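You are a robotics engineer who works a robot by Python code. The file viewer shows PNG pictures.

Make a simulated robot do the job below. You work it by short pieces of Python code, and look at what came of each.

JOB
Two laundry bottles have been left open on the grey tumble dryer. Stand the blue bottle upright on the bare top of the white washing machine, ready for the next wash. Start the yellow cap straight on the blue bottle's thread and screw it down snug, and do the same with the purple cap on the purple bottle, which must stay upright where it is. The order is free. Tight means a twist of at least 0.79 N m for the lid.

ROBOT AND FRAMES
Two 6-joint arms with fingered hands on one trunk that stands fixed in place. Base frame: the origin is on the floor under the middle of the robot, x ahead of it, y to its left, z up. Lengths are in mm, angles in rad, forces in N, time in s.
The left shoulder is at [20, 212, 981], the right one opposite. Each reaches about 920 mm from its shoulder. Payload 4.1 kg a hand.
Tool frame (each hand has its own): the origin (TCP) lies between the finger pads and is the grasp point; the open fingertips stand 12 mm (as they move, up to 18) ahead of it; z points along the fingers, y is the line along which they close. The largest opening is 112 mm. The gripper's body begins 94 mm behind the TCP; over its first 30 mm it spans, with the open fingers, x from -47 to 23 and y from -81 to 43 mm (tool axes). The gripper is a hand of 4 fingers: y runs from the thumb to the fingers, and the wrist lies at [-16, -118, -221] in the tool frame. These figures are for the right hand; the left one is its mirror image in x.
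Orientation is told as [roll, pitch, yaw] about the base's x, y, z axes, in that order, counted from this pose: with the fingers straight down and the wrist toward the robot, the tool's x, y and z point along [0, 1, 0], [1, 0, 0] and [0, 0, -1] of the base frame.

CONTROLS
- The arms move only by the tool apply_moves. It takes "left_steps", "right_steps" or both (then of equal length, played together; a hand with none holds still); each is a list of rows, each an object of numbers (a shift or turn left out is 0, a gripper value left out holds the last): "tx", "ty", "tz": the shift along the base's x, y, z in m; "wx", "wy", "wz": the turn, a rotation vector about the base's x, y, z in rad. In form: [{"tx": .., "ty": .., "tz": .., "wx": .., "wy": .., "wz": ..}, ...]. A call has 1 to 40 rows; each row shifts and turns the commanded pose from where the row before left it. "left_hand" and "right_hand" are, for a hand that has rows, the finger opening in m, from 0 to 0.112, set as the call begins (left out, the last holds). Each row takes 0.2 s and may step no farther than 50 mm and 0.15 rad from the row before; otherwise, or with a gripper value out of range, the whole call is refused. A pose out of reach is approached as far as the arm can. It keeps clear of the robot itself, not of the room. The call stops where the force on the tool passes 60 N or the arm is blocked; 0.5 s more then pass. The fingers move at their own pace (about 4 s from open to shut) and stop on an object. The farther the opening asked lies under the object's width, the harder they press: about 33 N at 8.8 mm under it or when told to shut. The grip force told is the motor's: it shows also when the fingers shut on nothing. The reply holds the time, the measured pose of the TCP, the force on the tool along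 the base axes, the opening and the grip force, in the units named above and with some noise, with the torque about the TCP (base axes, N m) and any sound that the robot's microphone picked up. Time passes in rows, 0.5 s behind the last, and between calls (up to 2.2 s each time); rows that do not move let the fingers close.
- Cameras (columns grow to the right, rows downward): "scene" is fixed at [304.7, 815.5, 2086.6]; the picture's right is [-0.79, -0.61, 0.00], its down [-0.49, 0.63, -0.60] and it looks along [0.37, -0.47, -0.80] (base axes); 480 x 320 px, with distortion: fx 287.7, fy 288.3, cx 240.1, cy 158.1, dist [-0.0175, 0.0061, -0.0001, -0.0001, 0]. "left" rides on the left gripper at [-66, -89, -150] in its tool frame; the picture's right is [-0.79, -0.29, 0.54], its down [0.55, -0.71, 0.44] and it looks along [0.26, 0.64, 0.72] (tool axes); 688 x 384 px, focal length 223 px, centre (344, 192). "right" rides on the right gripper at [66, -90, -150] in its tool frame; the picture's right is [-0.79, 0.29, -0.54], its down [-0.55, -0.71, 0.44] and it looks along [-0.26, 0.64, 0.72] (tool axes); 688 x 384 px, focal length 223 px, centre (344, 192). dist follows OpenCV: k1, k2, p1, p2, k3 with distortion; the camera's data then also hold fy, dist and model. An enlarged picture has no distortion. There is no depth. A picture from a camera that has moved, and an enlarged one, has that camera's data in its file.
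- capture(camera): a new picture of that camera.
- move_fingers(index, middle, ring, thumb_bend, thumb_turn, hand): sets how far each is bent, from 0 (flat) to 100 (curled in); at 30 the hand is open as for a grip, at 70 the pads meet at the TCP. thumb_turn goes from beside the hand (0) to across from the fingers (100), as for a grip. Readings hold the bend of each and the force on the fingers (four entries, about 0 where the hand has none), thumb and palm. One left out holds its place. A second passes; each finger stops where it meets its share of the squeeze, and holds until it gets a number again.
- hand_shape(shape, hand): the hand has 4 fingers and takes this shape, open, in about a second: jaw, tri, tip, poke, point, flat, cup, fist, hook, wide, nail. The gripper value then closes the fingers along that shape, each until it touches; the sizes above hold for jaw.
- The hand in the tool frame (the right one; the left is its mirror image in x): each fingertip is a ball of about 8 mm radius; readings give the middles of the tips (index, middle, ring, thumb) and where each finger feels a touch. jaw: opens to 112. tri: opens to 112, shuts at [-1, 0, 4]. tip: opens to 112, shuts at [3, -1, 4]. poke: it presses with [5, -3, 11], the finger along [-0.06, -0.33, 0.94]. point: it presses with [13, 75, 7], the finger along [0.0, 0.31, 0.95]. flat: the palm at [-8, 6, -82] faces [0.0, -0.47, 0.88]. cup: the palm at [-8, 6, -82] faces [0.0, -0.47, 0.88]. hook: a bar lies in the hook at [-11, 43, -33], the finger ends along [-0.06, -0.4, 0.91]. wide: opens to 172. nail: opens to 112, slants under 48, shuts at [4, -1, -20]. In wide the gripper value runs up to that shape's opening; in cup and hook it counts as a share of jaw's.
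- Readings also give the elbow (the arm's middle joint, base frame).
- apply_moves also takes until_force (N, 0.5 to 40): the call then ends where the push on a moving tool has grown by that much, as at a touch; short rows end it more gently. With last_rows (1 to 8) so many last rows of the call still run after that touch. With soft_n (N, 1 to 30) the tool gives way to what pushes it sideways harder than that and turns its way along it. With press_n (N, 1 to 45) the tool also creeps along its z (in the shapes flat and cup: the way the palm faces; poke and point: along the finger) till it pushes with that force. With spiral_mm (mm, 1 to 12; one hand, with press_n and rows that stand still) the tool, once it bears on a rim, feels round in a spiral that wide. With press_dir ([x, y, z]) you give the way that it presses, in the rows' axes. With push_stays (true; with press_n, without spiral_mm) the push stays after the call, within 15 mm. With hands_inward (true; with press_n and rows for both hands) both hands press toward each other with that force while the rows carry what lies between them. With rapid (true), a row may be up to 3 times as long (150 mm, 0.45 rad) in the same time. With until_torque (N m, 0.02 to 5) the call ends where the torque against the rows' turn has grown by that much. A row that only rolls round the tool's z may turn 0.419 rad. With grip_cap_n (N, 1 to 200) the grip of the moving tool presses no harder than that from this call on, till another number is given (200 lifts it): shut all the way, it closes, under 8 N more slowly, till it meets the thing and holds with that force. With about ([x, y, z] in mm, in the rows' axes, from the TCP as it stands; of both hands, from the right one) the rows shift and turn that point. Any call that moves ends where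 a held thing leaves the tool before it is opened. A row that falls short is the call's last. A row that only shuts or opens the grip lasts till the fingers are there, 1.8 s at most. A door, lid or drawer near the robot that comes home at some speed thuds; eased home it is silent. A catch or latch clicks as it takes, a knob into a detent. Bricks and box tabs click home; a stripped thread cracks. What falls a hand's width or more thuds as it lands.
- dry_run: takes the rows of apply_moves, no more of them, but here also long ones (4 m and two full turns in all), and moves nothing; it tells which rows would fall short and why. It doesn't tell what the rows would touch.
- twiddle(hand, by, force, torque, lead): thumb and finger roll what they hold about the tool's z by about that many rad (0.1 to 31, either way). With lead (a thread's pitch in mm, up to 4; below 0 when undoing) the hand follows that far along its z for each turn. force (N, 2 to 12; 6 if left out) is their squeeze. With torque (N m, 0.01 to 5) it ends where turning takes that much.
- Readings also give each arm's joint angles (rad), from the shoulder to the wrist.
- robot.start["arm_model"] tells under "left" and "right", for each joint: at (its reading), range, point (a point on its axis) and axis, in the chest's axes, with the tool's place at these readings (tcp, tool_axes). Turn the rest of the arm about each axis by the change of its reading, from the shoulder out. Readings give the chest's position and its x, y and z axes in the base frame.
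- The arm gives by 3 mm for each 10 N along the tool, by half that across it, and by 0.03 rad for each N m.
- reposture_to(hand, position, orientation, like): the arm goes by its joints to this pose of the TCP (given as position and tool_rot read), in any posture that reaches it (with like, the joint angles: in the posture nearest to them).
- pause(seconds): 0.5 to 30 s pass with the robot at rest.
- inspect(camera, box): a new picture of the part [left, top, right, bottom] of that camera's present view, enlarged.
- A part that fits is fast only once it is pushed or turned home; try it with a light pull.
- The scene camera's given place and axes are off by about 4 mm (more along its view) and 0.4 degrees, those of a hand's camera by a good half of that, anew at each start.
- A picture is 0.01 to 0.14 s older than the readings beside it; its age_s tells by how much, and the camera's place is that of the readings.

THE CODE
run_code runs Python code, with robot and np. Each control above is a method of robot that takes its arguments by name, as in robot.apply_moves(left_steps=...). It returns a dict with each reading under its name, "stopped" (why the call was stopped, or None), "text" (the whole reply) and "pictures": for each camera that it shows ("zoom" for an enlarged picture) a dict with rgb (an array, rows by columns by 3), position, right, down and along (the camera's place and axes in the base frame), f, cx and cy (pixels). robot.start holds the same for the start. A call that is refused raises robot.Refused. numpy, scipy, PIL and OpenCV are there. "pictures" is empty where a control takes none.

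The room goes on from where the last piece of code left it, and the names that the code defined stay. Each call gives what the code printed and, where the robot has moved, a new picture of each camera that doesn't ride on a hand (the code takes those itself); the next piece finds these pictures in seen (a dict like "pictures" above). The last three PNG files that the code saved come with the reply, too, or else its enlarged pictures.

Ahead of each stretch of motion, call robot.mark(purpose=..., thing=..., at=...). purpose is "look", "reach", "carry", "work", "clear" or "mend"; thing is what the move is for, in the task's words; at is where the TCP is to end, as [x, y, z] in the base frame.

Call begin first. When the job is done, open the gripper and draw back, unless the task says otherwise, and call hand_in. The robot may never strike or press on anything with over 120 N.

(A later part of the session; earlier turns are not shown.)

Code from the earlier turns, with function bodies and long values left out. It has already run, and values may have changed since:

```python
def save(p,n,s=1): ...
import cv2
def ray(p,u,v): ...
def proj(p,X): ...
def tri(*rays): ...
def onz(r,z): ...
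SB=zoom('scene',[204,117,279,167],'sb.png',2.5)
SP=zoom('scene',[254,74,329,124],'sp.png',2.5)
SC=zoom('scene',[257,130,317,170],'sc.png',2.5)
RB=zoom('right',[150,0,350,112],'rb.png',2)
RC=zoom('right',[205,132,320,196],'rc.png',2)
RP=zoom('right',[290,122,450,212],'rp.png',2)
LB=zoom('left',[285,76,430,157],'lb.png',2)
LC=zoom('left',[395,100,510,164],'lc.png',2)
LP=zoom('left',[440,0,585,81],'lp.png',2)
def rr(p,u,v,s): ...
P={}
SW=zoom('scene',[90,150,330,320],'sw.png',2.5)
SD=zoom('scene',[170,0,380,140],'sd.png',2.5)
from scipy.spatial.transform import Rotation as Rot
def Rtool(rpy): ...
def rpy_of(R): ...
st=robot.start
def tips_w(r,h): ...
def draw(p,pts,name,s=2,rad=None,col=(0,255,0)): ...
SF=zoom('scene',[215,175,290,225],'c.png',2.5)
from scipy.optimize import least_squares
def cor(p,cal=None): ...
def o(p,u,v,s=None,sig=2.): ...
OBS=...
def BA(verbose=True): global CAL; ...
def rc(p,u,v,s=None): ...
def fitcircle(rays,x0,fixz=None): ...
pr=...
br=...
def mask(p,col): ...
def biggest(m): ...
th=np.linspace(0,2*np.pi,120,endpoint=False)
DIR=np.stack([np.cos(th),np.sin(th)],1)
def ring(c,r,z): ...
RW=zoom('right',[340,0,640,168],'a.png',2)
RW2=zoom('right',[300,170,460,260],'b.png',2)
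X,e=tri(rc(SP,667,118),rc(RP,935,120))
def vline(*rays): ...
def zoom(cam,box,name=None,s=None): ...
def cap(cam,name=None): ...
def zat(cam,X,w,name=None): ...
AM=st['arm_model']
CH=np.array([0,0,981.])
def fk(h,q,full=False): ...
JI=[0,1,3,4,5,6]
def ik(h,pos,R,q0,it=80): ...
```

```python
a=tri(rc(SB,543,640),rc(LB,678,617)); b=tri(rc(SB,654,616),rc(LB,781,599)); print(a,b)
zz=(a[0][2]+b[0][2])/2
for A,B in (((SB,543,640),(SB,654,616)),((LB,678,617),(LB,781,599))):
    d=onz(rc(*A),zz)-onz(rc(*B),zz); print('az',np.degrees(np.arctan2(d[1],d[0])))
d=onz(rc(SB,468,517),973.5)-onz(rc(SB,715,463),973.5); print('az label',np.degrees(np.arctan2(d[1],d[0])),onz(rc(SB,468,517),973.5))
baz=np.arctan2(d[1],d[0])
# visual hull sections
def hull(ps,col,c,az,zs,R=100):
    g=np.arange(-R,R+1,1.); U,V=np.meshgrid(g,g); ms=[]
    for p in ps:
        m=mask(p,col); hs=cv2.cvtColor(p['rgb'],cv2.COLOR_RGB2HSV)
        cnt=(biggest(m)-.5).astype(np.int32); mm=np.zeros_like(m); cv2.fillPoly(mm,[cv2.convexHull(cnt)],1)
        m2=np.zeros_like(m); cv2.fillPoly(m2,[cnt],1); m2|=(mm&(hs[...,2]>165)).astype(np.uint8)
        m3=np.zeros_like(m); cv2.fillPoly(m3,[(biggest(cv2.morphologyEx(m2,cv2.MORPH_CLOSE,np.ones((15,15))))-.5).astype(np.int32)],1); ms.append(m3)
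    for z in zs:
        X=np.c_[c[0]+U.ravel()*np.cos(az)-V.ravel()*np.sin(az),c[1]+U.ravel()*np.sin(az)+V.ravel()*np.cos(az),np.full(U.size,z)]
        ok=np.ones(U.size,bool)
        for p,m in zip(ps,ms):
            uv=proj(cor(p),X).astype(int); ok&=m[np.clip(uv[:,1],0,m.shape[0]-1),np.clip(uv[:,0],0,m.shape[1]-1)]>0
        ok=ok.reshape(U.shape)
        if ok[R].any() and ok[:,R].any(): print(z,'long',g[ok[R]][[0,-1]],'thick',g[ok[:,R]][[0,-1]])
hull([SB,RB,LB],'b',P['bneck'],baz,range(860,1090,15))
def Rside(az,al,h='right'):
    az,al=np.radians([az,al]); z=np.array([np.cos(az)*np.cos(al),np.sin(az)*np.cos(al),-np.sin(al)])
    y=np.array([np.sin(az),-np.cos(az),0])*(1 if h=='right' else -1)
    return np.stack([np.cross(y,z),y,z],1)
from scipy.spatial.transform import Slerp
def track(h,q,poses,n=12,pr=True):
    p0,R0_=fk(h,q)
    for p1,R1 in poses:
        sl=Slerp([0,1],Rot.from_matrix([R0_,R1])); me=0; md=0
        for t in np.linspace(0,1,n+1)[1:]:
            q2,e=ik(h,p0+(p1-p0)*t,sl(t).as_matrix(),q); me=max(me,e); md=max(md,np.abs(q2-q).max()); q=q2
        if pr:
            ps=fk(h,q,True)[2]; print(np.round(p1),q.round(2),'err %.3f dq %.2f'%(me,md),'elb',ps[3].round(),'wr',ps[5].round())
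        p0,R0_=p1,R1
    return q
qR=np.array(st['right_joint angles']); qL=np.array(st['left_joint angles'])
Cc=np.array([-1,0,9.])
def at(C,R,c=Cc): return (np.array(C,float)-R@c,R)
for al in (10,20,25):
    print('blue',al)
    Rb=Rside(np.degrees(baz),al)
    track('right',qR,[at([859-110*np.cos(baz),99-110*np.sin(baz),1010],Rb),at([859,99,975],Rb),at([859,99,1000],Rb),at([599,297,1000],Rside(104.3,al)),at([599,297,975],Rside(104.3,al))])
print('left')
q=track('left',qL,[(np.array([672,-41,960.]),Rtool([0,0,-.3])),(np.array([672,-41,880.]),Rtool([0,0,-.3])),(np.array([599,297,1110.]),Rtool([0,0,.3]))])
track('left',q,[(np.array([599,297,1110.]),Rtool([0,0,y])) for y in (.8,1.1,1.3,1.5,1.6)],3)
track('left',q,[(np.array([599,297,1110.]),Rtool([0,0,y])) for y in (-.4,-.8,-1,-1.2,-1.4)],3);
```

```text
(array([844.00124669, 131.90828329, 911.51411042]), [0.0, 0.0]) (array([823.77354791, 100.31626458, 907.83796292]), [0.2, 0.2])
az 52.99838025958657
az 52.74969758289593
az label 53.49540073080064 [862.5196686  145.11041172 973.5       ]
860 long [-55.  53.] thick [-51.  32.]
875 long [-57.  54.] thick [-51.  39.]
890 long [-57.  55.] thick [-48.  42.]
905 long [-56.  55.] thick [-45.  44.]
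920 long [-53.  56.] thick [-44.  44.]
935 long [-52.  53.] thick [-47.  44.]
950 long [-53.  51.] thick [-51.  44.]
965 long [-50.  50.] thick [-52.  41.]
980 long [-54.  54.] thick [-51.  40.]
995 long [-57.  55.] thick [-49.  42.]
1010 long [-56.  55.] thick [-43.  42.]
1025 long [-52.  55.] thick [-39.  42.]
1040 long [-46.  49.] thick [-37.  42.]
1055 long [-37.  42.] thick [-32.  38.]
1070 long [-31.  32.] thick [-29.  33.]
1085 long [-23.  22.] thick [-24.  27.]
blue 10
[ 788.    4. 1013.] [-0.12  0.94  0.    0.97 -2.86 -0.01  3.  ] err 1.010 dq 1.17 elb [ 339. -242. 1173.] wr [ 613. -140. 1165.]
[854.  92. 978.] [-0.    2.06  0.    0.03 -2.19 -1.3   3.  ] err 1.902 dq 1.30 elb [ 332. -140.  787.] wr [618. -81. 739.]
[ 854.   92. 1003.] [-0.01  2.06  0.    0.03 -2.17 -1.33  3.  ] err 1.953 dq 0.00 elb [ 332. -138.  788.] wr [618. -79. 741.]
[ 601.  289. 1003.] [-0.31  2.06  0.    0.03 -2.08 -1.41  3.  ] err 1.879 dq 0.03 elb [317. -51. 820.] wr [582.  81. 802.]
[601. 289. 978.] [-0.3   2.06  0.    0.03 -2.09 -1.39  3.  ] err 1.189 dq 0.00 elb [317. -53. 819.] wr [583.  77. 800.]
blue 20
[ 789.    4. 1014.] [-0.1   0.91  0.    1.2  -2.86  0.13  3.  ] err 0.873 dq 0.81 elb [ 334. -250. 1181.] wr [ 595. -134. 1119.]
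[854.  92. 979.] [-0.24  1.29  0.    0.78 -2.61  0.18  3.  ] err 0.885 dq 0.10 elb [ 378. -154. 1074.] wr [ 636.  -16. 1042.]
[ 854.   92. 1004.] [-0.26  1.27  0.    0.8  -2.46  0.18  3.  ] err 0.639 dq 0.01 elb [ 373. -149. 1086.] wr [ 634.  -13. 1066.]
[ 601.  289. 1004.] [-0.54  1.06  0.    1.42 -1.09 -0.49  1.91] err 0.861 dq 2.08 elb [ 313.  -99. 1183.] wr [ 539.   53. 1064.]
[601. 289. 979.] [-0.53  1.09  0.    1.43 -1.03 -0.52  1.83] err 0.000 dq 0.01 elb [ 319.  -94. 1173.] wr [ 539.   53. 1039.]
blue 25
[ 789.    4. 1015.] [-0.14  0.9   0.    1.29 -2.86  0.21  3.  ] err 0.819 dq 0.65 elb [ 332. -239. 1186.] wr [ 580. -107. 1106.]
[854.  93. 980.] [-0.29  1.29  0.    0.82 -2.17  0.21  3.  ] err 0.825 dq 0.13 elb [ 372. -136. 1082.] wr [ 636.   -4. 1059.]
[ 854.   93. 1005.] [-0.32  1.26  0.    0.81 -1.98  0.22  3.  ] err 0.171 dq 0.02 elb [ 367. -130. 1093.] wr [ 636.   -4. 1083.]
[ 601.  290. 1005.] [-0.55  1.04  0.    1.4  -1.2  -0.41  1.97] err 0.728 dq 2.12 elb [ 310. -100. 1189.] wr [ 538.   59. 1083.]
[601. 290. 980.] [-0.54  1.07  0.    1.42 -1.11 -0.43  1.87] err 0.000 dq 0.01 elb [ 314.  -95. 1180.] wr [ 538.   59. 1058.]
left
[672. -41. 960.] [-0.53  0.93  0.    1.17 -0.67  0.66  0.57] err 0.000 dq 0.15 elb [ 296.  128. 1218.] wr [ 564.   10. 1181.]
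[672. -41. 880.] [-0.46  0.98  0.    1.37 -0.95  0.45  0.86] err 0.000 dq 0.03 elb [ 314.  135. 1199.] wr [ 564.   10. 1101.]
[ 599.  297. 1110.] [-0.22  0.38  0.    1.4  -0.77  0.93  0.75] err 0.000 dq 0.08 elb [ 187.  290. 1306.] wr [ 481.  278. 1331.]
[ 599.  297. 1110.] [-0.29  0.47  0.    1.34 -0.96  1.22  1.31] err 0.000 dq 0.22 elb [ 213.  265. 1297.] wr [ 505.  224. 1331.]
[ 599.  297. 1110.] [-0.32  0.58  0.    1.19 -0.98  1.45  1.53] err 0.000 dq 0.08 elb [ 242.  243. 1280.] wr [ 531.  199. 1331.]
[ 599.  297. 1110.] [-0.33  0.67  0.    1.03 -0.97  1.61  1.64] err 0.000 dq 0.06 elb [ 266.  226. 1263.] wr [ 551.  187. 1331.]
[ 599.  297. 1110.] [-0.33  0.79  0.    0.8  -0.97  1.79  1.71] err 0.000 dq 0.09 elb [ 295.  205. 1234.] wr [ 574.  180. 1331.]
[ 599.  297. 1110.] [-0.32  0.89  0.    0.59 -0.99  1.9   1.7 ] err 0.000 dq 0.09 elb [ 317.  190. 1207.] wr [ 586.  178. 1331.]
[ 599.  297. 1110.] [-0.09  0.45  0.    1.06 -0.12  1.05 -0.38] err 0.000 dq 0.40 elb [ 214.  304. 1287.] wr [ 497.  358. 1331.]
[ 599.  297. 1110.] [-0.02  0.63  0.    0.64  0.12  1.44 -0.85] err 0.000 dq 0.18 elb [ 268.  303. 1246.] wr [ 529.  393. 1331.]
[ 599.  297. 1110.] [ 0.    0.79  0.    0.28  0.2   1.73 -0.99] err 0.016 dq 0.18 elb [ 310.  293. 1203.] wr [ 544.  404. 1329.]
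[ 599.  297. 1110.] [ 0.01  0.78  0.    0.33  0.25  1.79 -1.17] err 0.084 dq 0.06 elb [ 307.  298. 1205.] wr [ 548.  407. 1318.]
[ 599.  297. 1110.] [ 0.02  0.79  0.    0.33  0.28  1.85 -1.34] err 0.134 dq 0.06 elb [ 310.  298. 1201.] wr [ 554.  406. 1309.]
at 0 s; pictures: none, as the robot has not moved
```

```python
rng=np.random.default_rng(0)
def smin(h,q):
    p,Rt,ps,ax=fk(h,q,True)
    J=np.r_[np.cross(ax[JI],(ps[5]-ps[JI])/300).T,ax[JI].T]
    return np.linalg.svd(J,compute_uv=False)[-1]*np.sign(np.linalg.det(J))
def allik(h,pos,R,n=30):
    rg=np.array(AM[h]['range']); out=[]
    for i in range(n):
        q0=np.array([rng.uniform(-.8,.5),rng.uniform(.4,1.4),0,rng.uniform(.5,1.6),rng.uniform(-2.8,2.8),rng.uniform(-1.5,1.5),rng.uniform(-3,3)])
        q,e=ik(h,pos,R,q0,60)
        if e<1e-3 and all(np.abs(q-x).max()>.15 for x in out): out.append(q)
    return out
def trk(h,q,poses,n=8):
    p0,R0_=fk(h,q); qs=[q]; me=0
    for p1,R1 in poses:
        sl=Slerp([0,1],Rot.from_matrix([R0_,R1]))
        for t in np.linspace(0,1,n+1)[1:]:
            q,e=ik(h,p0+(p1-p0)*t,sl(t).as_matrix(),q); me=max(me,e); qs.append(q)
        p0,R0_=p1,R1
    qs=np.array(qs); return qs,me,np.array([smin(h,q) for q in qs])
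baz=np.radians(53.2); ub=np.array([np.cos(baz),np.sin(baz),0]); B0=np.array([859.3,98.7,985])
print(smin('right',qR))
for al in (-5,0,5,10,15,20,25,30,35):
    Rb=Rside(53.2,al)
    for q in allik('right',*at(B0,Rb)):
        qa,ea,sa=trk('right',q,[at(B0-80*ub,Rb)])
        qb,eb,sb=trk('right',q,[at(B0+[0,0,25],Rb),at([599,297,1010],Rside(104.3,al)),at([599,297,985],Rside(104.3,al))])
        print(al,q.round(2),'s %.3f'%sa[0],'| pre',qa[-1,4:].round(2),'%.3f %.3f'%(ea,sa[-1]),'| place',qb[-1,4:].round(2),'%.3f %.3f %.3f'%(eb,sb.min(),sb.max()))
```

```text
0.4568440558033137
-5 [-0.38  1.42  0.    0.66  0.19 -0.49  1.12] s -0.178 | pre [ 0.04 -0.82  1.26] 0.000 -0.396 | place [-0.83 -0.95  1.85] 0.000 -0.420 -0.168
0 [-0.38  1.38  0.    0.66  0.31 -0.39  0.96] s -0.149 | pre [ 0.09 -0.72  1.17] 0.000 -0.375 | place [-0.86 -0.87  1.84] 0.000 -0.401 -0.124
5 [-0.38  1.35  0.    0.6   0.56 -0.26  0.65] s -0.078 | pre [ 0.16 -0.61  1.06] 0.000 -0.325 | place [-0.9  -0.78  1.83] 0.000 -0.374 -0.043
10 [-0.32  1.34  0.    0.46  1.49 -0.1  -0.35] s -0.026 | pre [ 0.27 -0.48  0.9 ] 0.000 -0.252 | place [-0.94 -0.69  1.83] 0.000 -0.341 -0.026
15 [-0.26  1.33  0.    0.46  2.23 -0.1  -1.15] s -0.052 | pre [ 0.49 -0.35  0.65] 0.000 -0.159 | place [ 1.43  0.53 -0.5 ] 0.000 -0.064 0.230
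20 [-0.26  1.34  0.    0.42  2.51 -0.19 -1.49] s -0.082 | pre [ 1.01 -0.21  0.06] 0.000 -0.068 | place [ 1.25  0.48 -0.36] 0.067 -0.087 0.226
20 [-0.26  1.28  0.    0.8  -2.56  0.2  -2.68] s 0.120 | pre [-2.86  0.34 -2.19] 0.251 0.228 | place [-1.05 -0.56 -3.  ] 1.694 -0.277 0.120
25 [-0.27  1.4   0.    0.26  2.68 -0.35 -1.71] s -0.058 | pre [ 1.79 -0.15 -0.8 ] 0.000 -0.078 | place [ 1.04  0.44 -0.19] 0.419 -0.130 0.231
30 [-0.37  1.31  0.    0.71 -1.49  0.29  2.49] s 0.046 | pre [-2.53  0.25  3.  ] 0.469 0.172 | place [-1.28 -0.34  2.  ] 0.411 -0.165 0.070
30 [-0.43  1.51  0.    0.2  -0.81  0.48  1.78] s -0.066 | pre [0.14 2.01 1.25] 2.869 -0.070 | place [-1.28 -0.34  2.  ] 0.411 -0.165 0.070
at 0 s; pictures: none, as the robot has not moved
```

```python
PN=np.array([821.4,-332.6,1118.]); PC=np.array([694.3,-127.5,876.])
def sweep(h,q,C,az,al,step,Rf=Rside):
    out=[]
    while True:
        q2,e=ik(h,*at(C,Rf(az+step,al)),q)
        if e>1e-3 or np.abs(q2-q).max()>.45 or len(out)>80: break
        q=q2; az+=step; out.append((az,q,smin(h,q)))
    return out
for al in (0,10,15,20,25,30,35,40,45):
    for q in allik('right',*at(PN,Rside(10,al))):
        a=sweep('right',q,PN,10,al,2); b=sweep('right',q,PN,10,al,-2)
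        s=b[::-1]+[(10,q,smin('right',q))]+a
        print(al,'az',s[0][0],s[-1][0],s[0][1][3:].round(2),q[3:].round(2),s[-1][1][3:].round(2),np.round([x[2] for x in s[::4]],3))
for al in (25,35,45):
  for az in (0,20,40,60):
    print('pick',al,az,[(q[3:].round(2).tolist(),round(smin('right',q),3)) for q in allik('right',*at(PC,Rside(az,al)))])
```

```text
0 az -26 16 [ 0.72 -1.99  1.37 -2.85] [ 1.42 -2.68  0.85 -2.26] [ 1.4  -2.85  0.73 -2.14] [0.135 0.291 0.369 0.415 0.439 0.444]
0 az -24 64 [ 0.11  1.31 -1.21 -0.24] [ 1.12  0.85 -0.72  0.46] [ 0.69 -1.63 -0.79  2.75] [-0.039 -0.24  -0.3   -0.313 -0.297 -0.266 -0.244 -0.264 -0.292 -0.266
 -0.217 -0.095]
10 az -22 22 [ 0.83 -1.86  1.29 -2.99] [ 1.41 -2.45  0.72 -2.55] [ 1.34 -2.85  0.44 -2.28] [0.182 0.302 0.361 0.384 0.375 0.325]
10 az -20 58 [ 0.27  1.46 -1.19 -0.38] [ 1.    1.23 -0.6  -0.02] [0.29 0.8  0.74 0.33] [-0.112 -0.244 -0.282 -0.268 -0.218 -0.144 -0.055  0.046  0.139  0.182]
15 az -18 28 [ 0.25  1.56 -1.17 -0.52] [ 0.93  1.45 -0.58 -0.3 ] [ 0.96  2.03 -0.1  -0.96] [-0.102 -0.234 -0.268 -0.249 -0.193 -0.118]
15 az -14 26 [ 1.06 -1.87  1.15 -2.99] [ 1.38 -2.29  0.68 -2.74] [ 1.27 -2.86  0.27 -2.34] [0.27  0.333 0.353 0.336 0.284 0.177]
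20 az 6 30 [ 1.32 -2.04  0.74 -2.99] [ 1.34 -2.11  0.66 -2.96] [ 1.19 -2.8   0.11 -2.47] [0.314 0.278 0.21  0.085]
20 az -16 30 [ 0.13  1.68 -1.18 -0.72] [ 0.86  1.67 -0.6  -0.58] [ 0.99  2.7  -0.09 -1.69] [-0.055 -0.216 -0.253 -0.238 -0.191 -0.135]
25 az -12 30 [ 0.14  1.79 -1.15 -0.86] [ 0.76  1.86 -0.65 -0.83] [ 0.9   2.71 -0.23 -1.76] [-0.056 -0.205 -0.239 -0.228 -0.197 -0.168]
30 az -6 32 [ 0.21  1.91 -1.1  -1.01] [ 0.65  2.02 -0.74 -1.05] [ 0.8   2.84 -0.37 -1.95] [-0.083 -0.195 -0.225 -0.224 -0.221]
30 az -12 50 [ 0.63 -1.49  1.17  2.68] [ 1.19 -1.68  0.69  2.82] [0.36 0.11 0.71 0.74] [0.084 0.213 0.245 0.231 0.183 0.115 0.056 0.171]
35 az 0 32 [ 0.09  2.08 -1.11 -1.27] [ 0.48  2.16 -0.85 -1.27] [ 0.65  2.8  -0.54 -1.98] [-0.026 -0.165 -0.2   -0.213 -0.215]
35 az -6 46 [ 0.62 -1.38  1.11  2.5 ] [ 1.05 -1.46  0.75  2.55] [ 0.43 -0.12  0.69  0.91] [0.077 0.185 0.205 0.183 0.138 0.108 0.132]
40 az 2 40 [ 0.57 -1.24  1.04  2.24] [ 0.83 -1.26  0.86  2.27] [ 0.51 -0.41  0.7   1.17] [0.055 0.145 0.154 0.136 0.115]
pick 25 0 [([1.88, -2.03, 1.35, -2.33], np.float64(0.553)), ([1.43, 1.31, -1.24, 0.4], np.float64(-0.491))]
pick 25 20 [([1.71, 0.92, -1.03, 0.57], np.float64(-0.451)), ([2.03, -2.55, 1.2, -2.29], np.float64(0.591))]
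pick 25 40 [([1.87, 0.4, -0.85, 0.76], np.float64(-0.423))]
pick 25 60 [([1.89, -0.26, -0.7, 1.05], np.float64(-0.436)), ([1.66, 2.41, 0.58, -1.75], np.float64(0.269))]
pick 35 0 [([1.82, -1.86, 1.23, -2.57], np.float64(0.512)), ([1.34, 1.49, -1.17, 0.11], np.float64(-0.469))]
pick 35 20 [([1.6, 1.16, -0.89, 0.21], np.float64(-0.399)), ([1.99, -2.35, 1.04, -2.53], np.float64(0.526))]
pick 35 40 [([1.74, 0.7, -0.63, 0.37], np.float64(-0.298))]
pick 35 60 [([1.64, 2.49, 0.37, -1.88], np.float64(0.168)), ([1.8, -0.04, -0.46, 0.8], np.float64(-0.287))]
pick 45 0 [([1.22, 1.69, -1.17, -0.2], np.float64(-0.448)), ([1.71, -1.65, 1.16, -2.86], np.float64(0.463))]
pick 45 20 [([1.92, -2.08, 0.93, -2.82], np.float64(0.453)), ([1.47, 1.46, -0.84, -0.21], np.float64(-0.385))]
pick 45 40 [([1.93, -2.57, 0.65, -2.79], np.float64(0.387)), ([1.58, 1.19, -0.51, -0.23], np.float64(-0.229))]
pick 45 60 [([1.57, 0.76, -0.16, -0.07], np.float64(-0.05)), ([1.66, 2.83, 0.22, -2.28], np.float64(0.107))]
at 0 s; pictures: none, as the robot has not moved
```

```python
from scipy.interpolate import PchipInterpolator
from scipy.ndimage import gaussian_filter1d
last=robot.start; LOG=[]
CMD={h:(np.array(st[h+'_position'],float),Rtool(st[h+'_tool_rot'])) for h in ('left','right')}
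def pose(h,r=None):
    r=r or last; return np.array(r[h+'_position'],float),Rtool(r[h+'_tool_rot'])
def show(r,hs=('left','right'),full=False):
    global last
    last=r; LOG.append({k:v for k,v in r.items() if k!='pictures'})
    print('t',r['time'],'stopped:',r['stopped'])
    for h in hs:
        print(h,r[h+'_position'],r[h+'_tool_rot'],'F',r[h+'_contact_force'],'T',r[h+'_ft_torque'],'open',r[h+'_opening'],'grip',r[h+'_grasp_force'],'ff',r[h+'_finger forces'])
        print('   q',r[h+'_joint angles'],'tips',r[h+'_fingertips'],'bend',r[h+'_bend'])
    for l in r['text'].split('\n'):
        if l.split(':')[0] not in st: print('  >',l)
    return r
def path(p0,R0_,wps,smooth=.06):
    ps=np.array([p0]+[w[0] for w in wps],float); Rs=Rot.from_matrix([R0_]+[w[1] for w in wps])
    c=np.maximum(np.linalg.norm(np.diff(ps,axis=0),axis=1)/50,(Rs[1:]*Rs[:-1].inv()).magnitude()/.15)+1e-6
    s=np.r_[0,np.cumsum(c)]; L=s[-1]; s/=L
    t=np.linspace(0,1,401); Pp=np.stack([np.interp(t,s,ps[:,i]) for i in range(3)],1)
    rv=(Slerp(s,Rs)(t)*Rs[0].inv()).as_rotvec(); A=np.c_[Pp,rv]
    if len(wps)>1 and smooth:
        E=np.r_[2*A[0]-A[:0:-1],A,2*A[-1]-A[-2::-1]]; A=gaussian_filter1d(E,smooth*400,axis=0)[400:801]
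    def f(u):
        a=np.array([np.interp(u,t,A[:,i]) for i in range(6)]); return a[:3],Rot.from_rotvec(a[3:]).as_matrix()@R0_
    return f,L
def ease(n,a=.22):
    t=(np.arange(n)+.5)/n; v=np.minimum(1,np.minimum(t,1-t)/a+.15) if a else np.ones(n); return np.r_[0,np.cumsum(v)]/v.sum()
def torows(ps):
    out=[]
    for (p0,Ra),(p1,Rb) in zip(ps[:-1],ps[1:]):
        d=(p1-p0)/1000; w=Rot.from_matrix(Rb@Ra.T).as_rotvec()
        out.append(dict(zip(('tx','ty','tz','wx','wy','wz'),map(float,np.r_[d,w]))))
    return out
def plan(n=None,speed=.85,smooth=.06,a=.22,**W):
    F={h:path(*pose(h),w,smooth) for h,w in W.items()}
    n=n or max(2,int(np.ceil(max(L for f,L in F.values())*1.22/speed)))
    return {h+'_steps':torows([f(u) for u in ease(n,a)]) for h,(f,L) in F.items()}
def run(rows,**kw):
    return show(robot.apply_moves(**rows,**kw),[k.split('_')[0] for k in rows])
YC=np.array([672.2,-41.3,852.3])
Ry=Rtool([0,0,-.2])
rows=plan(left=[(np.array([640,-25,1010.]),Ry),(np.array([672,-42.3,935.]),Ry)])
print(len(rows['left_steps']),robot.dry_run(**rows)['text'])
robot.mark(purpose='reach',thing='yellow cap',at=[672,-42,881])
show(robot.hand_shape(shape='tri',hand='left'),['left']);
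```

```text
14 every row is in reach
left fingertips at the last pose, as now bent (base frame): [[731.0, -66.0, 931.0], [736.0, -44.0, 931.0], [741.0, -21.0, 935.0], [609.0, -29.0, 933.0]]
t 0.9 stopped: None
left [368.3, 136.0, 1223.3] [-0.001, 0.0, -0.002] F [0.1, 0.3, 0.0] T [-0.02, -0.05, 0.02] open 111.5 grip 0.1 ff [0.1, 0.0, 0.0, 0.1, 0.0, 0.0]
   q [-0.901, -0.037, 0.0, 1.733, -0.724, 1.316, 0.925] tips [[-11.8, 63.1, 4.1], [10.8, 64.6, 4.3], [27.0, -17.9, -37.0], [0.2, -63.6, 2.0]] bend [30.0, 30.0, 89.0, 30.0, 97.0]
at 1 s; pictures: scene
```

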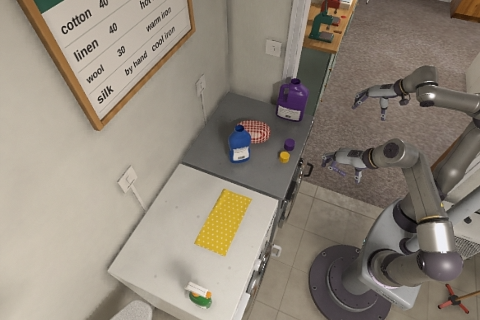

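```python
run(rows,left_hand=.08)
L1=cap('left','a.png'); L1c=zat('left',YC+[0,0,20],200,'b.png'); S1=zat('scene',YC+[0,0,70],75,'c.png')
def capmodel(c,r,hh,R=np.eye(3)):
    z=[0,0,0]; return np.array(c)+np.r_[ring(z,r,0),ring(z,r-.3,hh-2),ring(z,r-2.3,hh)]@R.T
draw(cor(L1c),capmodel(YC,24.5,36.6),'b.png');
```

```text
t 4.2 stopped: None
left [672.3, -41.7, 935.4] [0.003, 0.0, -0.204] F [0.8, 0.4, 0.3] T [-0.03, -0.02, 0.0] open 78.0 grip 0.0 ff [0.2, 0.1, 0.0, 0.0, 0.0, 0.1]
   q [-0.522, 0.941, 0.0, 1.26, -0.846, 0.62, 0.831] tips [[-9.6, 48.6, 4.4], [10.8, 47.7, 3.7], [27.3, -21.6, -45.6], [0.6, -49.4, 2.9]] bend [41.0, 42.0, 94.0, 43.0, 99.0]
  > left joints allow a turn about the tool's z of: [0.873, -0.873]
at 4 s; pictures: scene, a.png, c.png, b.png
```

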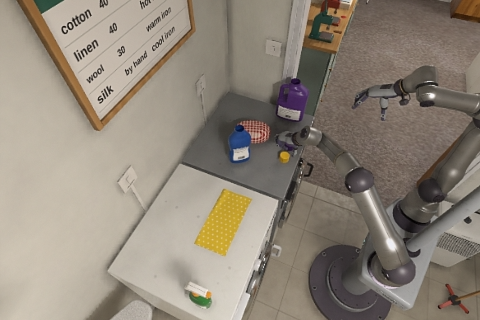

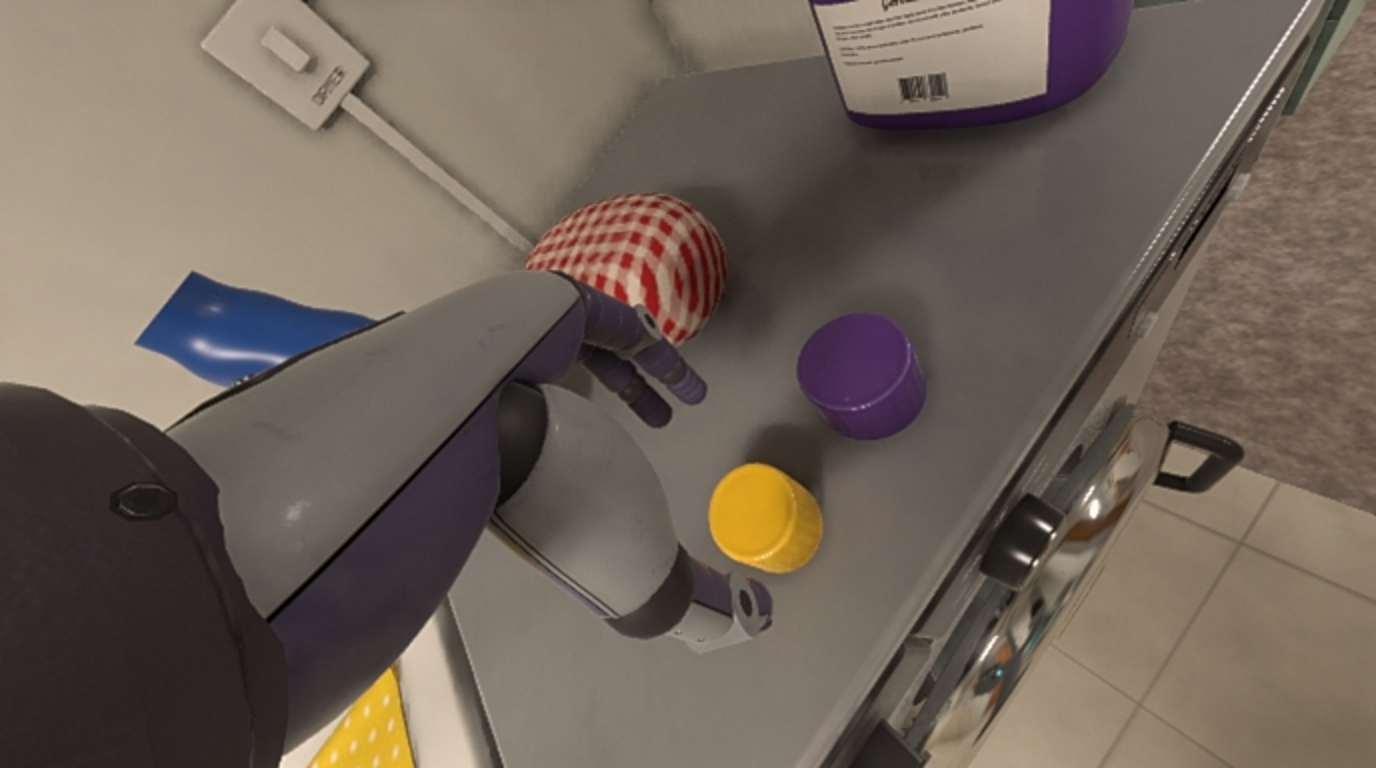

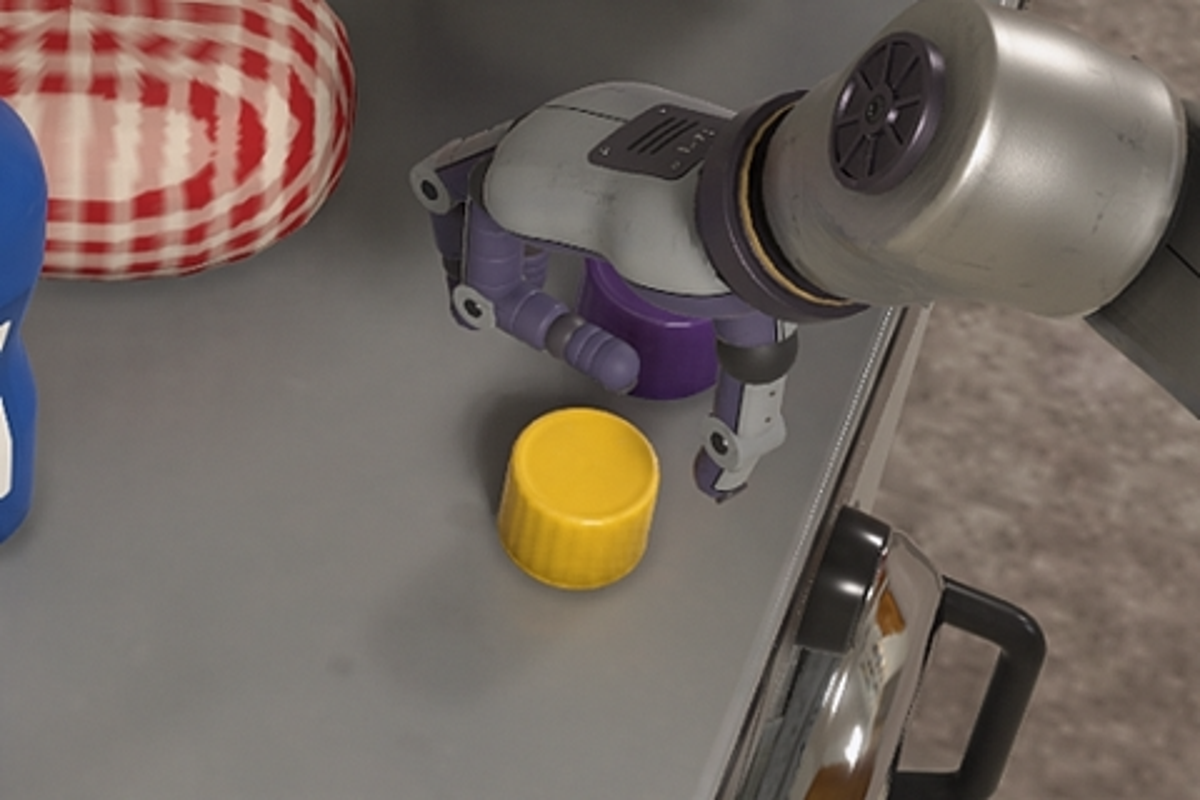

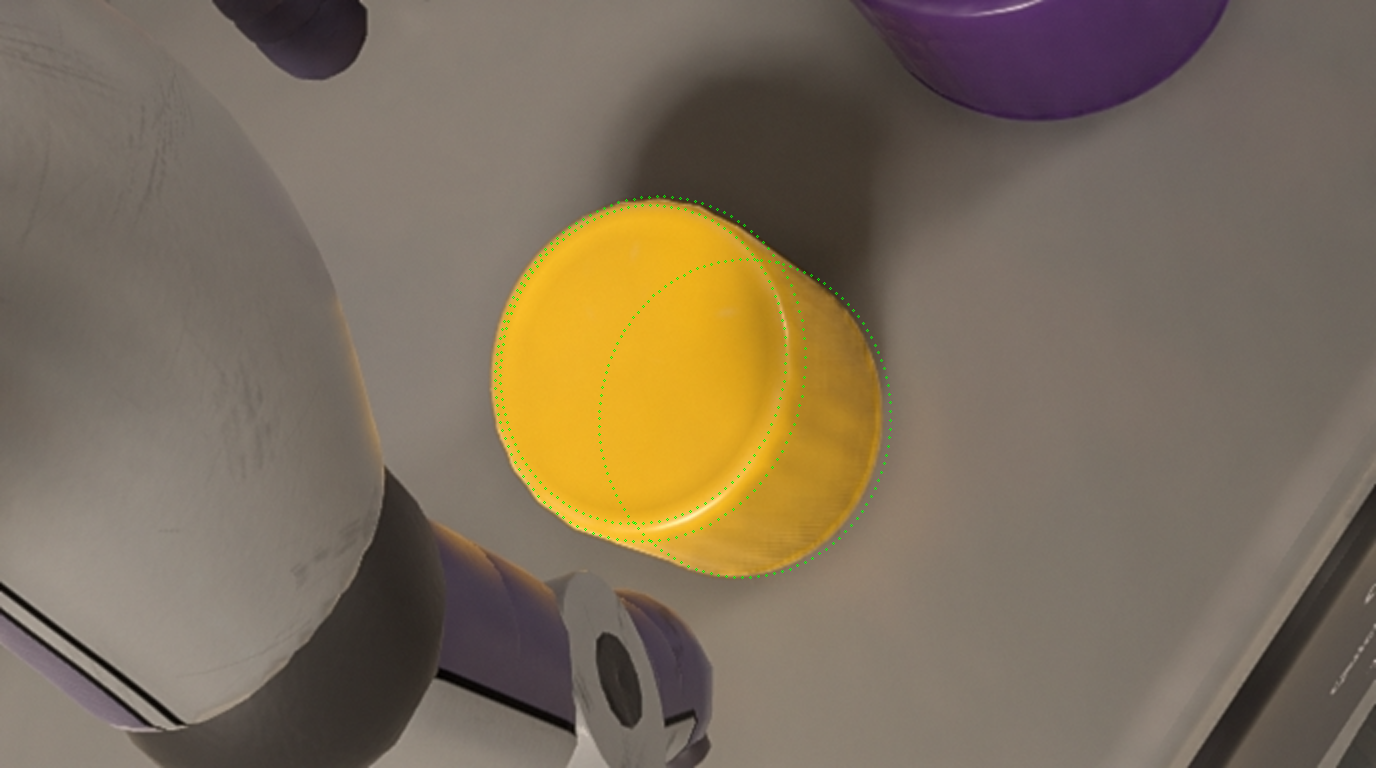

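```python
L1n=zat('left',P['bneck']-[0,0,20],130,'a.png'); L1p=zoom('left',[390,0,570,100],'b.png'); L1pc=zat('left',P['pcap']-[0,0,20],160)
run(plan(n=4,left=[(np.array([672.2,-41.5,876.]),Ry)]),left_hand=.066)
Z=[dict(tx=0.)]
run(dict(left_steps=Z*2),left_hand=.036,grip_cap_n=20)
L2c=zat('left',YC+[0,0,20],220,'c.png')
```

```text
t 5.5 stopped: None
left [671.4, -41.8, 875.1] [0.002, -0.001, -0.195] F [0.0, -0.5, -0.1] T [-0.03, 0.05, 0.0] open 64.5 grip 0.1 ff [0.0, 0.0, 0.0, 0.0, 0.1, 0.0]
   q [-0.473, 0.986, 0.0, 1.396, -1.094, 0.49, 1.087] tips [[-10.5, 39.5, 3.2], [11.2, 41.0, 3.9], [27.3, -21.6, -45.6], [-0.3, -41.0, 3.0]] bend [47.0, 47.0, 94.0, 48.0, 100.0]
  > left joints allow a turn about the tool's z of: [0.175, -1.047]
t 7.0 stopped: None
left [671.0, -41.9, 875.3] [0.002, -0.001, -0.195] F [0.2, -0.1, 0.4] T [-0.01, -0.02, 0.0] open 43.3 grip 20.0 ff [8.7, 8.8, 0.0, 0.0, 16.9, 0.0]
   q [-0.473, 0.984, 0.0, 1.4, -1.096, 0.489, 1.089] tips [[-9.2, 29.3, 3.3], [11.3, 29.9, 4.1], [27.4, -24.9, -58.7], [0.0, -29.6, 3.3]] bend [55.0, 55.0, 100.0, 55.0, 100.0]
  > left_mean force: [0.32, 0.14, 0.07]
  > left_touch: [[-7.6, 23.4, 4.1], [10.5, 24.5, 3.8], -, [1.3, -22.8, 3.0]]
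  > right_mean force: [-0.04, -0.12, -0.03]
  > left joints allow a turn about the tool's z of: [0.175, -1.047]
at 7 s; pictures: scene, a.png, b.png, c.png
```

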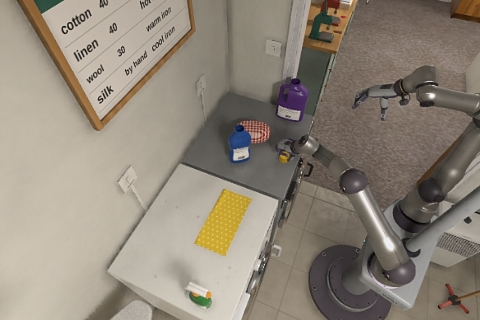

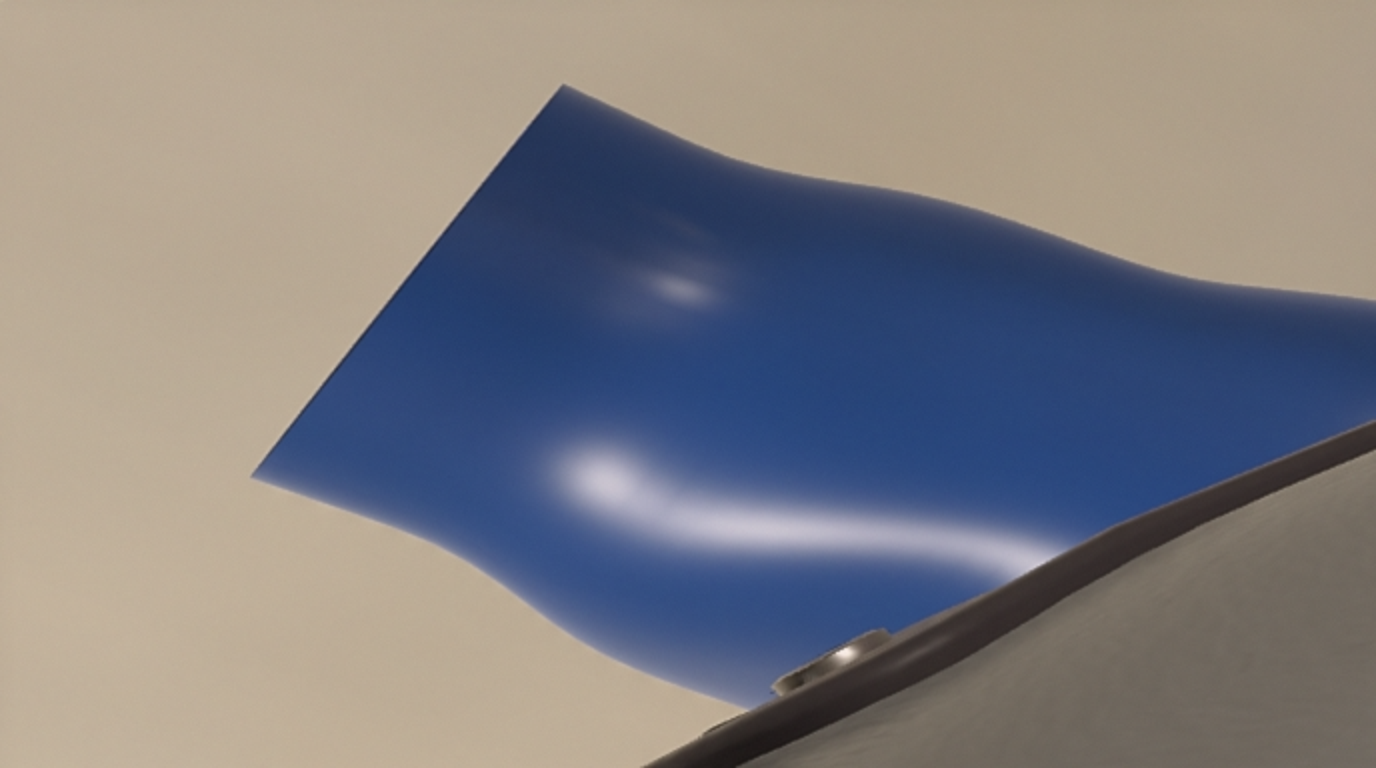

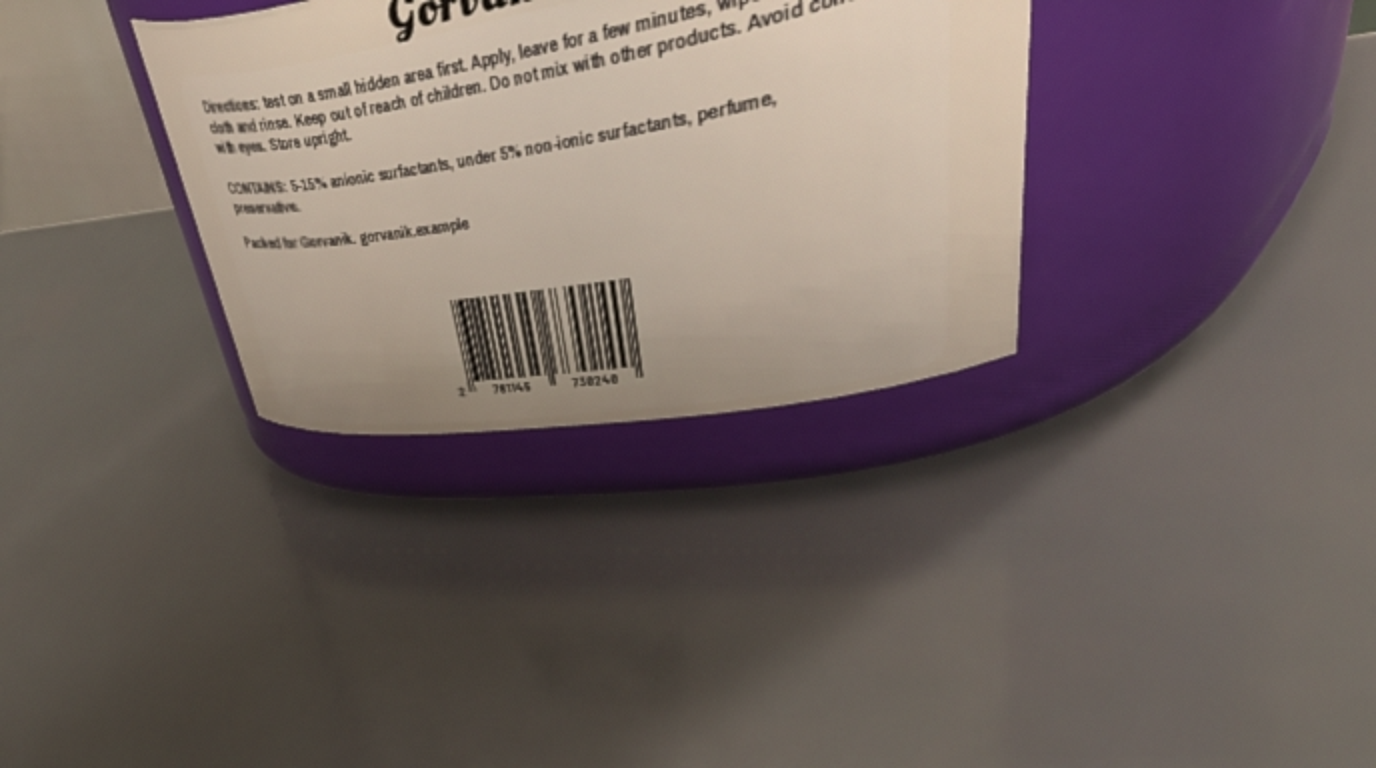

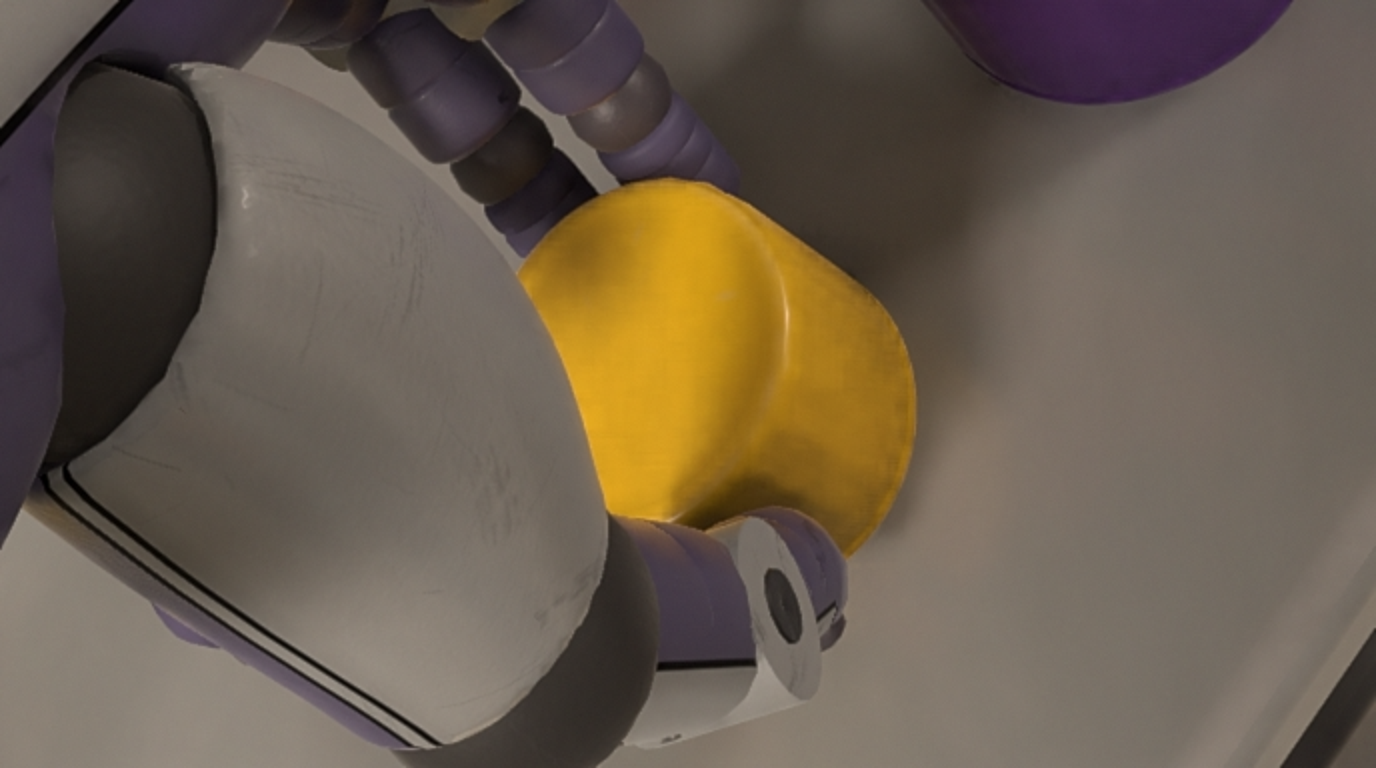

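```python
robot.mark(purpose='carry',thing='yellow cap',at=[548,262,1170])
rows=plan(left=[(np.array([670,-40,930.]),Ry),(np.array([548,262,1170.]),Rtool([0,0,.9]))])
d=robot.dry_run(**rows)['text']; print(len(rows['left_steps']),d)
if d.startswith('every'): run(rows)
OBS['plabelBR'].append(o(L1p,1016,351,sig=3));OBS['plabelBL'].append(o(L1p,258,416,sig=3));OBS['plabelTL'].append(o(L1p,131,19,sig=3))
BA()
qR=np.array(last['right_joint angles'])
B0=np.array([*P['bneck'][:2],990.])
for al in (0,):
    Rb=Rside(53.2,al)
    for back,az,dz in ((110,53.2,15),(130,50,25)):
        pre=at(B0-back*ub+[0,0,dz],Rside(az,al))
        qp,e=ik('right',*pre,[-.38,1.2,0,1.2,.1,-.7,1.17]); print(pre[0],qp.round(2),e)
        for t in np.linspace(0,1,6):
            p,R,ps,ax=fk('right',qR+(qp-qR)*t,True); print('  ',p.round(),'wr',ps[5].round(),'ring',(p+R@[-34,64,0]).round())
        qs,me,s=trk('right',qp,[at(B0,Rb),at(B0+[0,0,25],Rb),at([599,297,1015],Rside(104.3,al)),at([599,297,990],Rside(104.3,al))]); print(me,s.max())
        for q in qs[::4]:
            p,R,ps,ax=fk('right',q,True); fe=ps[4]+ax[4]*((ps[5]-ps[4])@ax[4]); print(p.round(),q.round(2),ps[5].round(),fe.round(),ps[3].round())
```

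```text
14 every row is in reach
left fingertips at the last pose, as now bent (base frame): [[573.0, 279.0, 1166.0], [558.0, 292.0, 1166.0], [511.0, 259.0, 1229.0], [530.0, 239.0, 1167.0]]
t 10.3 stopped: None
left [547.8, 263.0, 1169.3] [-0.002, 0.0, 0.897] F [-0.5, -0.3, -0.9] T [0.01, 0.03, 0.0] open 42.3 grip 19.9 ff [8.7, 8.7, 0.1, 0.0, 16.8, 0.0]
   q [-0.445, 0.405, 0.0, 1.306, -0.948, 1.456, 1.395] tips [[-9.2, 29.3, 3.3], [11.3, 29.9, 4.1], [28.3, -23.6, -62.7], [0.0, -29.6, 3.3]] bend [55.0, 55.0, 100.0, 55.0, 100.0]
  > left_touch: [[-7.5, 23.5, 4.1], [10.3, 24.6, 4.0], -, [0.1, -22.7, 3.3]]
  > left joints allow a turn about the tool's z of: [1.92, -0.698]
scene [-0.72 -0.13 -0.12] [ 4.2 -2.1  0.2]
left [-0.03 -0.2  -0.03] [-0.6 -2.  -1.8]
right [ 0.   -0.01 -0.  ] [-0.1  0.1 -1.7]
bneck [ 861.5   99.9 1087. ] [1.7 0.9 1.3] [0.2, 0.3, 0.0]
ycap [673.  -40.3 886.2] [1.4 0.8 1.6] [0.3, 0.1, 0.4]
pcap [ 695.8 -127.2  890. ] [1.5 0.9 1.7] [0.2, 0.2, 0.4]
blabelBR [815.9  83.1 884.2] [1.9 0.8 1.9] [0.6, 0.7, 0.2]
blabelTR [817.9  82.8 972. ] [1.7 0.8 1.6] [0.1, 0.4, 0.4]
plabelBR [ 751.9 -314.2  870.1] [1.7 1.7 2.1] [0.3, 0.2, 0.2, 0.4]
plabelTR [ 752.  -314.5  945.3] [2.  1.9 2.1] [0.1, 0.1]
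plabelTL [ 872.7 -275.9  945.7] [2.  1.4 1.5] [0.1, 0.2, 0.2]
plabelBL [ 873.3 -275.9  870.3] [2.4 1.6 2.1] [0.2, 0.1, 0.2]
dryerBL [1095.4  300.7  850.1] [4.6 2.  3.5] [0.6, 1.5, 1.0]
dryerFL [550.7 155.1 846.2] [1.4 0.9 2.1] [0.2, 0.4, 0.4]
dot0 [668.8 271.2 853.7] [1.6 0.9 2. ] [0.3, 0.1, 0.3]
dot1 [689.6 277.  853.6] [1.7 0.9 2. ] [0.1, 0.1, 0.1]
dot2 [710.8 283.5 853.6] [1.7 0.9 2. ] [0.2, 0.0, 0.2]
dot6 [794.1 307.2 857.6] [2.  1.  2.1] [0.2, 0.2]
clothc [664.9 254.7 851.3] [1.6 0.9 2. ] [0.5, 1.0, 0.9]
button [544.7 220.  760.1] [1.6 1.1 2.6] [0.2, 0.4, 0.5]
rms 0.4478407775316156 [ 0.4  0.1 -0.  -0.8  0.3  0.6  1.5 -0.4 -0.5 -0.1 -0.5 -0.3 -0.2  0.2
  0.  -1. ]
[ 790.23531987    4.58960462 1006.        ] [-0.31  1.04  0.    1.38  0.06 -0.75  1.19] 2.4397644172964644e-06
   [ 412. -214. 1224.] wr [ 293. -231. 1445.] ring [ 476. -248. 1224.]
   [ 509. -102. 1192.] wr [ 376. -185. 1389.] ring [ 574. -133. 1187.]
   [ 596.  -14. 1158.] wr [ 450. -150. 1312.] ring [ 660.  -45. 1146.]
   [ 676.   36. 1120.] wr [ 508. -125. 1216.] ring [ 737.    4. 1100.]
   [ 745.   42. 1071.] wr [ 547. -109. 1107.] ring [ 802.    7. 1043.]
   [ 790.    5. 1006.] wr [ 563. -102.  990.] ring [841. -34. 972.]
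0.0001993028936593744 -0.10109145328480276
[ 790.    5. 1006.] [-0.31  1.04  0.    1.38  0.06 -0.75  1.19] [ 563. -102.  990.] [ 547.  -46. 1012.] [ 343. -170. 1165.]
[823.  49. 998.] [-0.35  1.18  0.    1.09  0.15 -0.61  1.12] [596. -58. 982.] [ 580.   -4. 1009.] [ 356. -133. 1125.]
[856.  93. 991.] [-0.39  1.39  0.    0.62  0.34 -0.36  0.92] [629. -14. 975.] [ 615.   34. 1012.] [ 365.  -91. 1059.]
[ 856.   93. 1003.] [-0.39  1.37  0.    0.61  0.38 -0.34  0.88] [629. -14. 987.] [ 615.   33. 1027.] [ 364.  -92. 1066.]
[ 856.   93. 1016.] [-0.4   1.36  0.    0.6   0.43 -0.31  0.83] [ 629.  -14. 1000.] [ 616.   31. 1042.] [ 363.  -93. 1072.]
[ 729.  190. 1016.] [-0.45  1.15  0.    1.29 -0.4  -0.66  1.56] [ 569.   -4. 1000.] [ 528.   43. 1000.] [ 339. -108. 1147.]
[ 601.  288. 1016.] [-0.51  1.14  0.    1.43 -0.87 -0.83  1.88] [ 541.   45. 1000.] [486.  68. 980.] [ 328.  -91. 1154.]
[ 601.  288. 1004.] [-0.51  1.16  0.    1.43 -0.87 -0.84  1.86] [541.  45. 987.] [486.  68. 969.] [ 331.  -89. 1148.]
[601. 288. 991.] [-0.5   1.18  0.    1.43 -0.86 -0.86  1.84] [541.  45. 975.] [486.  68. 958.] [ 335.  -87. 1140.]
[ 777.8609718   -11.11284044 1016.        ] [-0.32  0.98  0.    1.46  0.15 -0.79  1.14] 3.495847540298319e-06
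   [ 412. -214. 1224.] wr [ 293. -231. 1445.] ring [ 476. -248. 1224.]
   [ 504. -100. 1191.] wr [ 373. -187. 1388.] ring [ 569. -130. 1186.]
   [ 586.  -12. 1159.] wr [ 442. -153. 1310.] ring [ 651.  -42. 1147.]
   [ 664.   35. 1125.] wr [ 496. -128. 1217.] ring [ 726.    4. 1104.]
   [ 733.   35. 1079.] wr [ 532. -113. 1111.] ring [ 7.890e+02 -1.000e+00  1.051e+03]
   [ 778.  -11. 1016.] wr [ 545. -105. 1000.] ring [827. -52. 982.]
0.00019930852393942584 -0.10109145328133677
[ 778.  -11. 1016.] [-0.32  0.98  0.    1.46  0.15 -0.79  1.14] [ 545. -105. 1000.] [ 532.  -49. 1026.] [ 333. -176. 1182.]
[ 817.   41. 1003.] [-0.36  1.15  0.    1.14  0.2  -0.64  1.08] [587. -59. 987.] [ 573.   -6. 1016.] [ 352. -137. 1136.]
[856.  93. 991.] [-0.39  1.39  0.    0.62  0.34 -0.36  0.92] [629. -14. 975.] [ 615.   34. 1012.] [ 365.  -91. 1059.]
[ 856.   93. 1003.] [-0.39  1.37  0.    0.61  0.38 -0.34  0.88] [629. -14. 987.] [ 615.   33. 1027.] [ 364.  -92. 1066.]
[ 856.   93. 1016.] [-0.4   1.36  0.    0.6   0.43 -0.31  0.83] [ 629.  -14. 1000.] [ 616.   31. 1042.] [ 363.  -93. 1072.]
[ 729.  190. 1016.] [-0.45  1.15  0.    1.29 -0.4  -0.66  1.56] [ 569.   -4. 1000.] [ 528.   43. 1000.] [ 339. -108. 1147.]
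[ 601.  288. 1016.] [-0.51  1.14  0.    1.43 -0.87 -0.83  1.88] [ 541.   45. 1000.] [486.  68. 980.] [ 328.  -91. 1154.]
[ 601.  288. 1004.] [-0.51  1.16  0.    1.43 -0.87 -0.84  1.86] [541.  45. 987.] [486.  68. 969.] [ 331.  -89. 1148.]
[601. 288. 991.] [-0.5   1.18  0.    1.43 -0.86 -0.86  1.84] [541.  45. 975.] [486.  68. 958.] [ 335.  -87. 1140.]
at 10 s; pictures: scene
```

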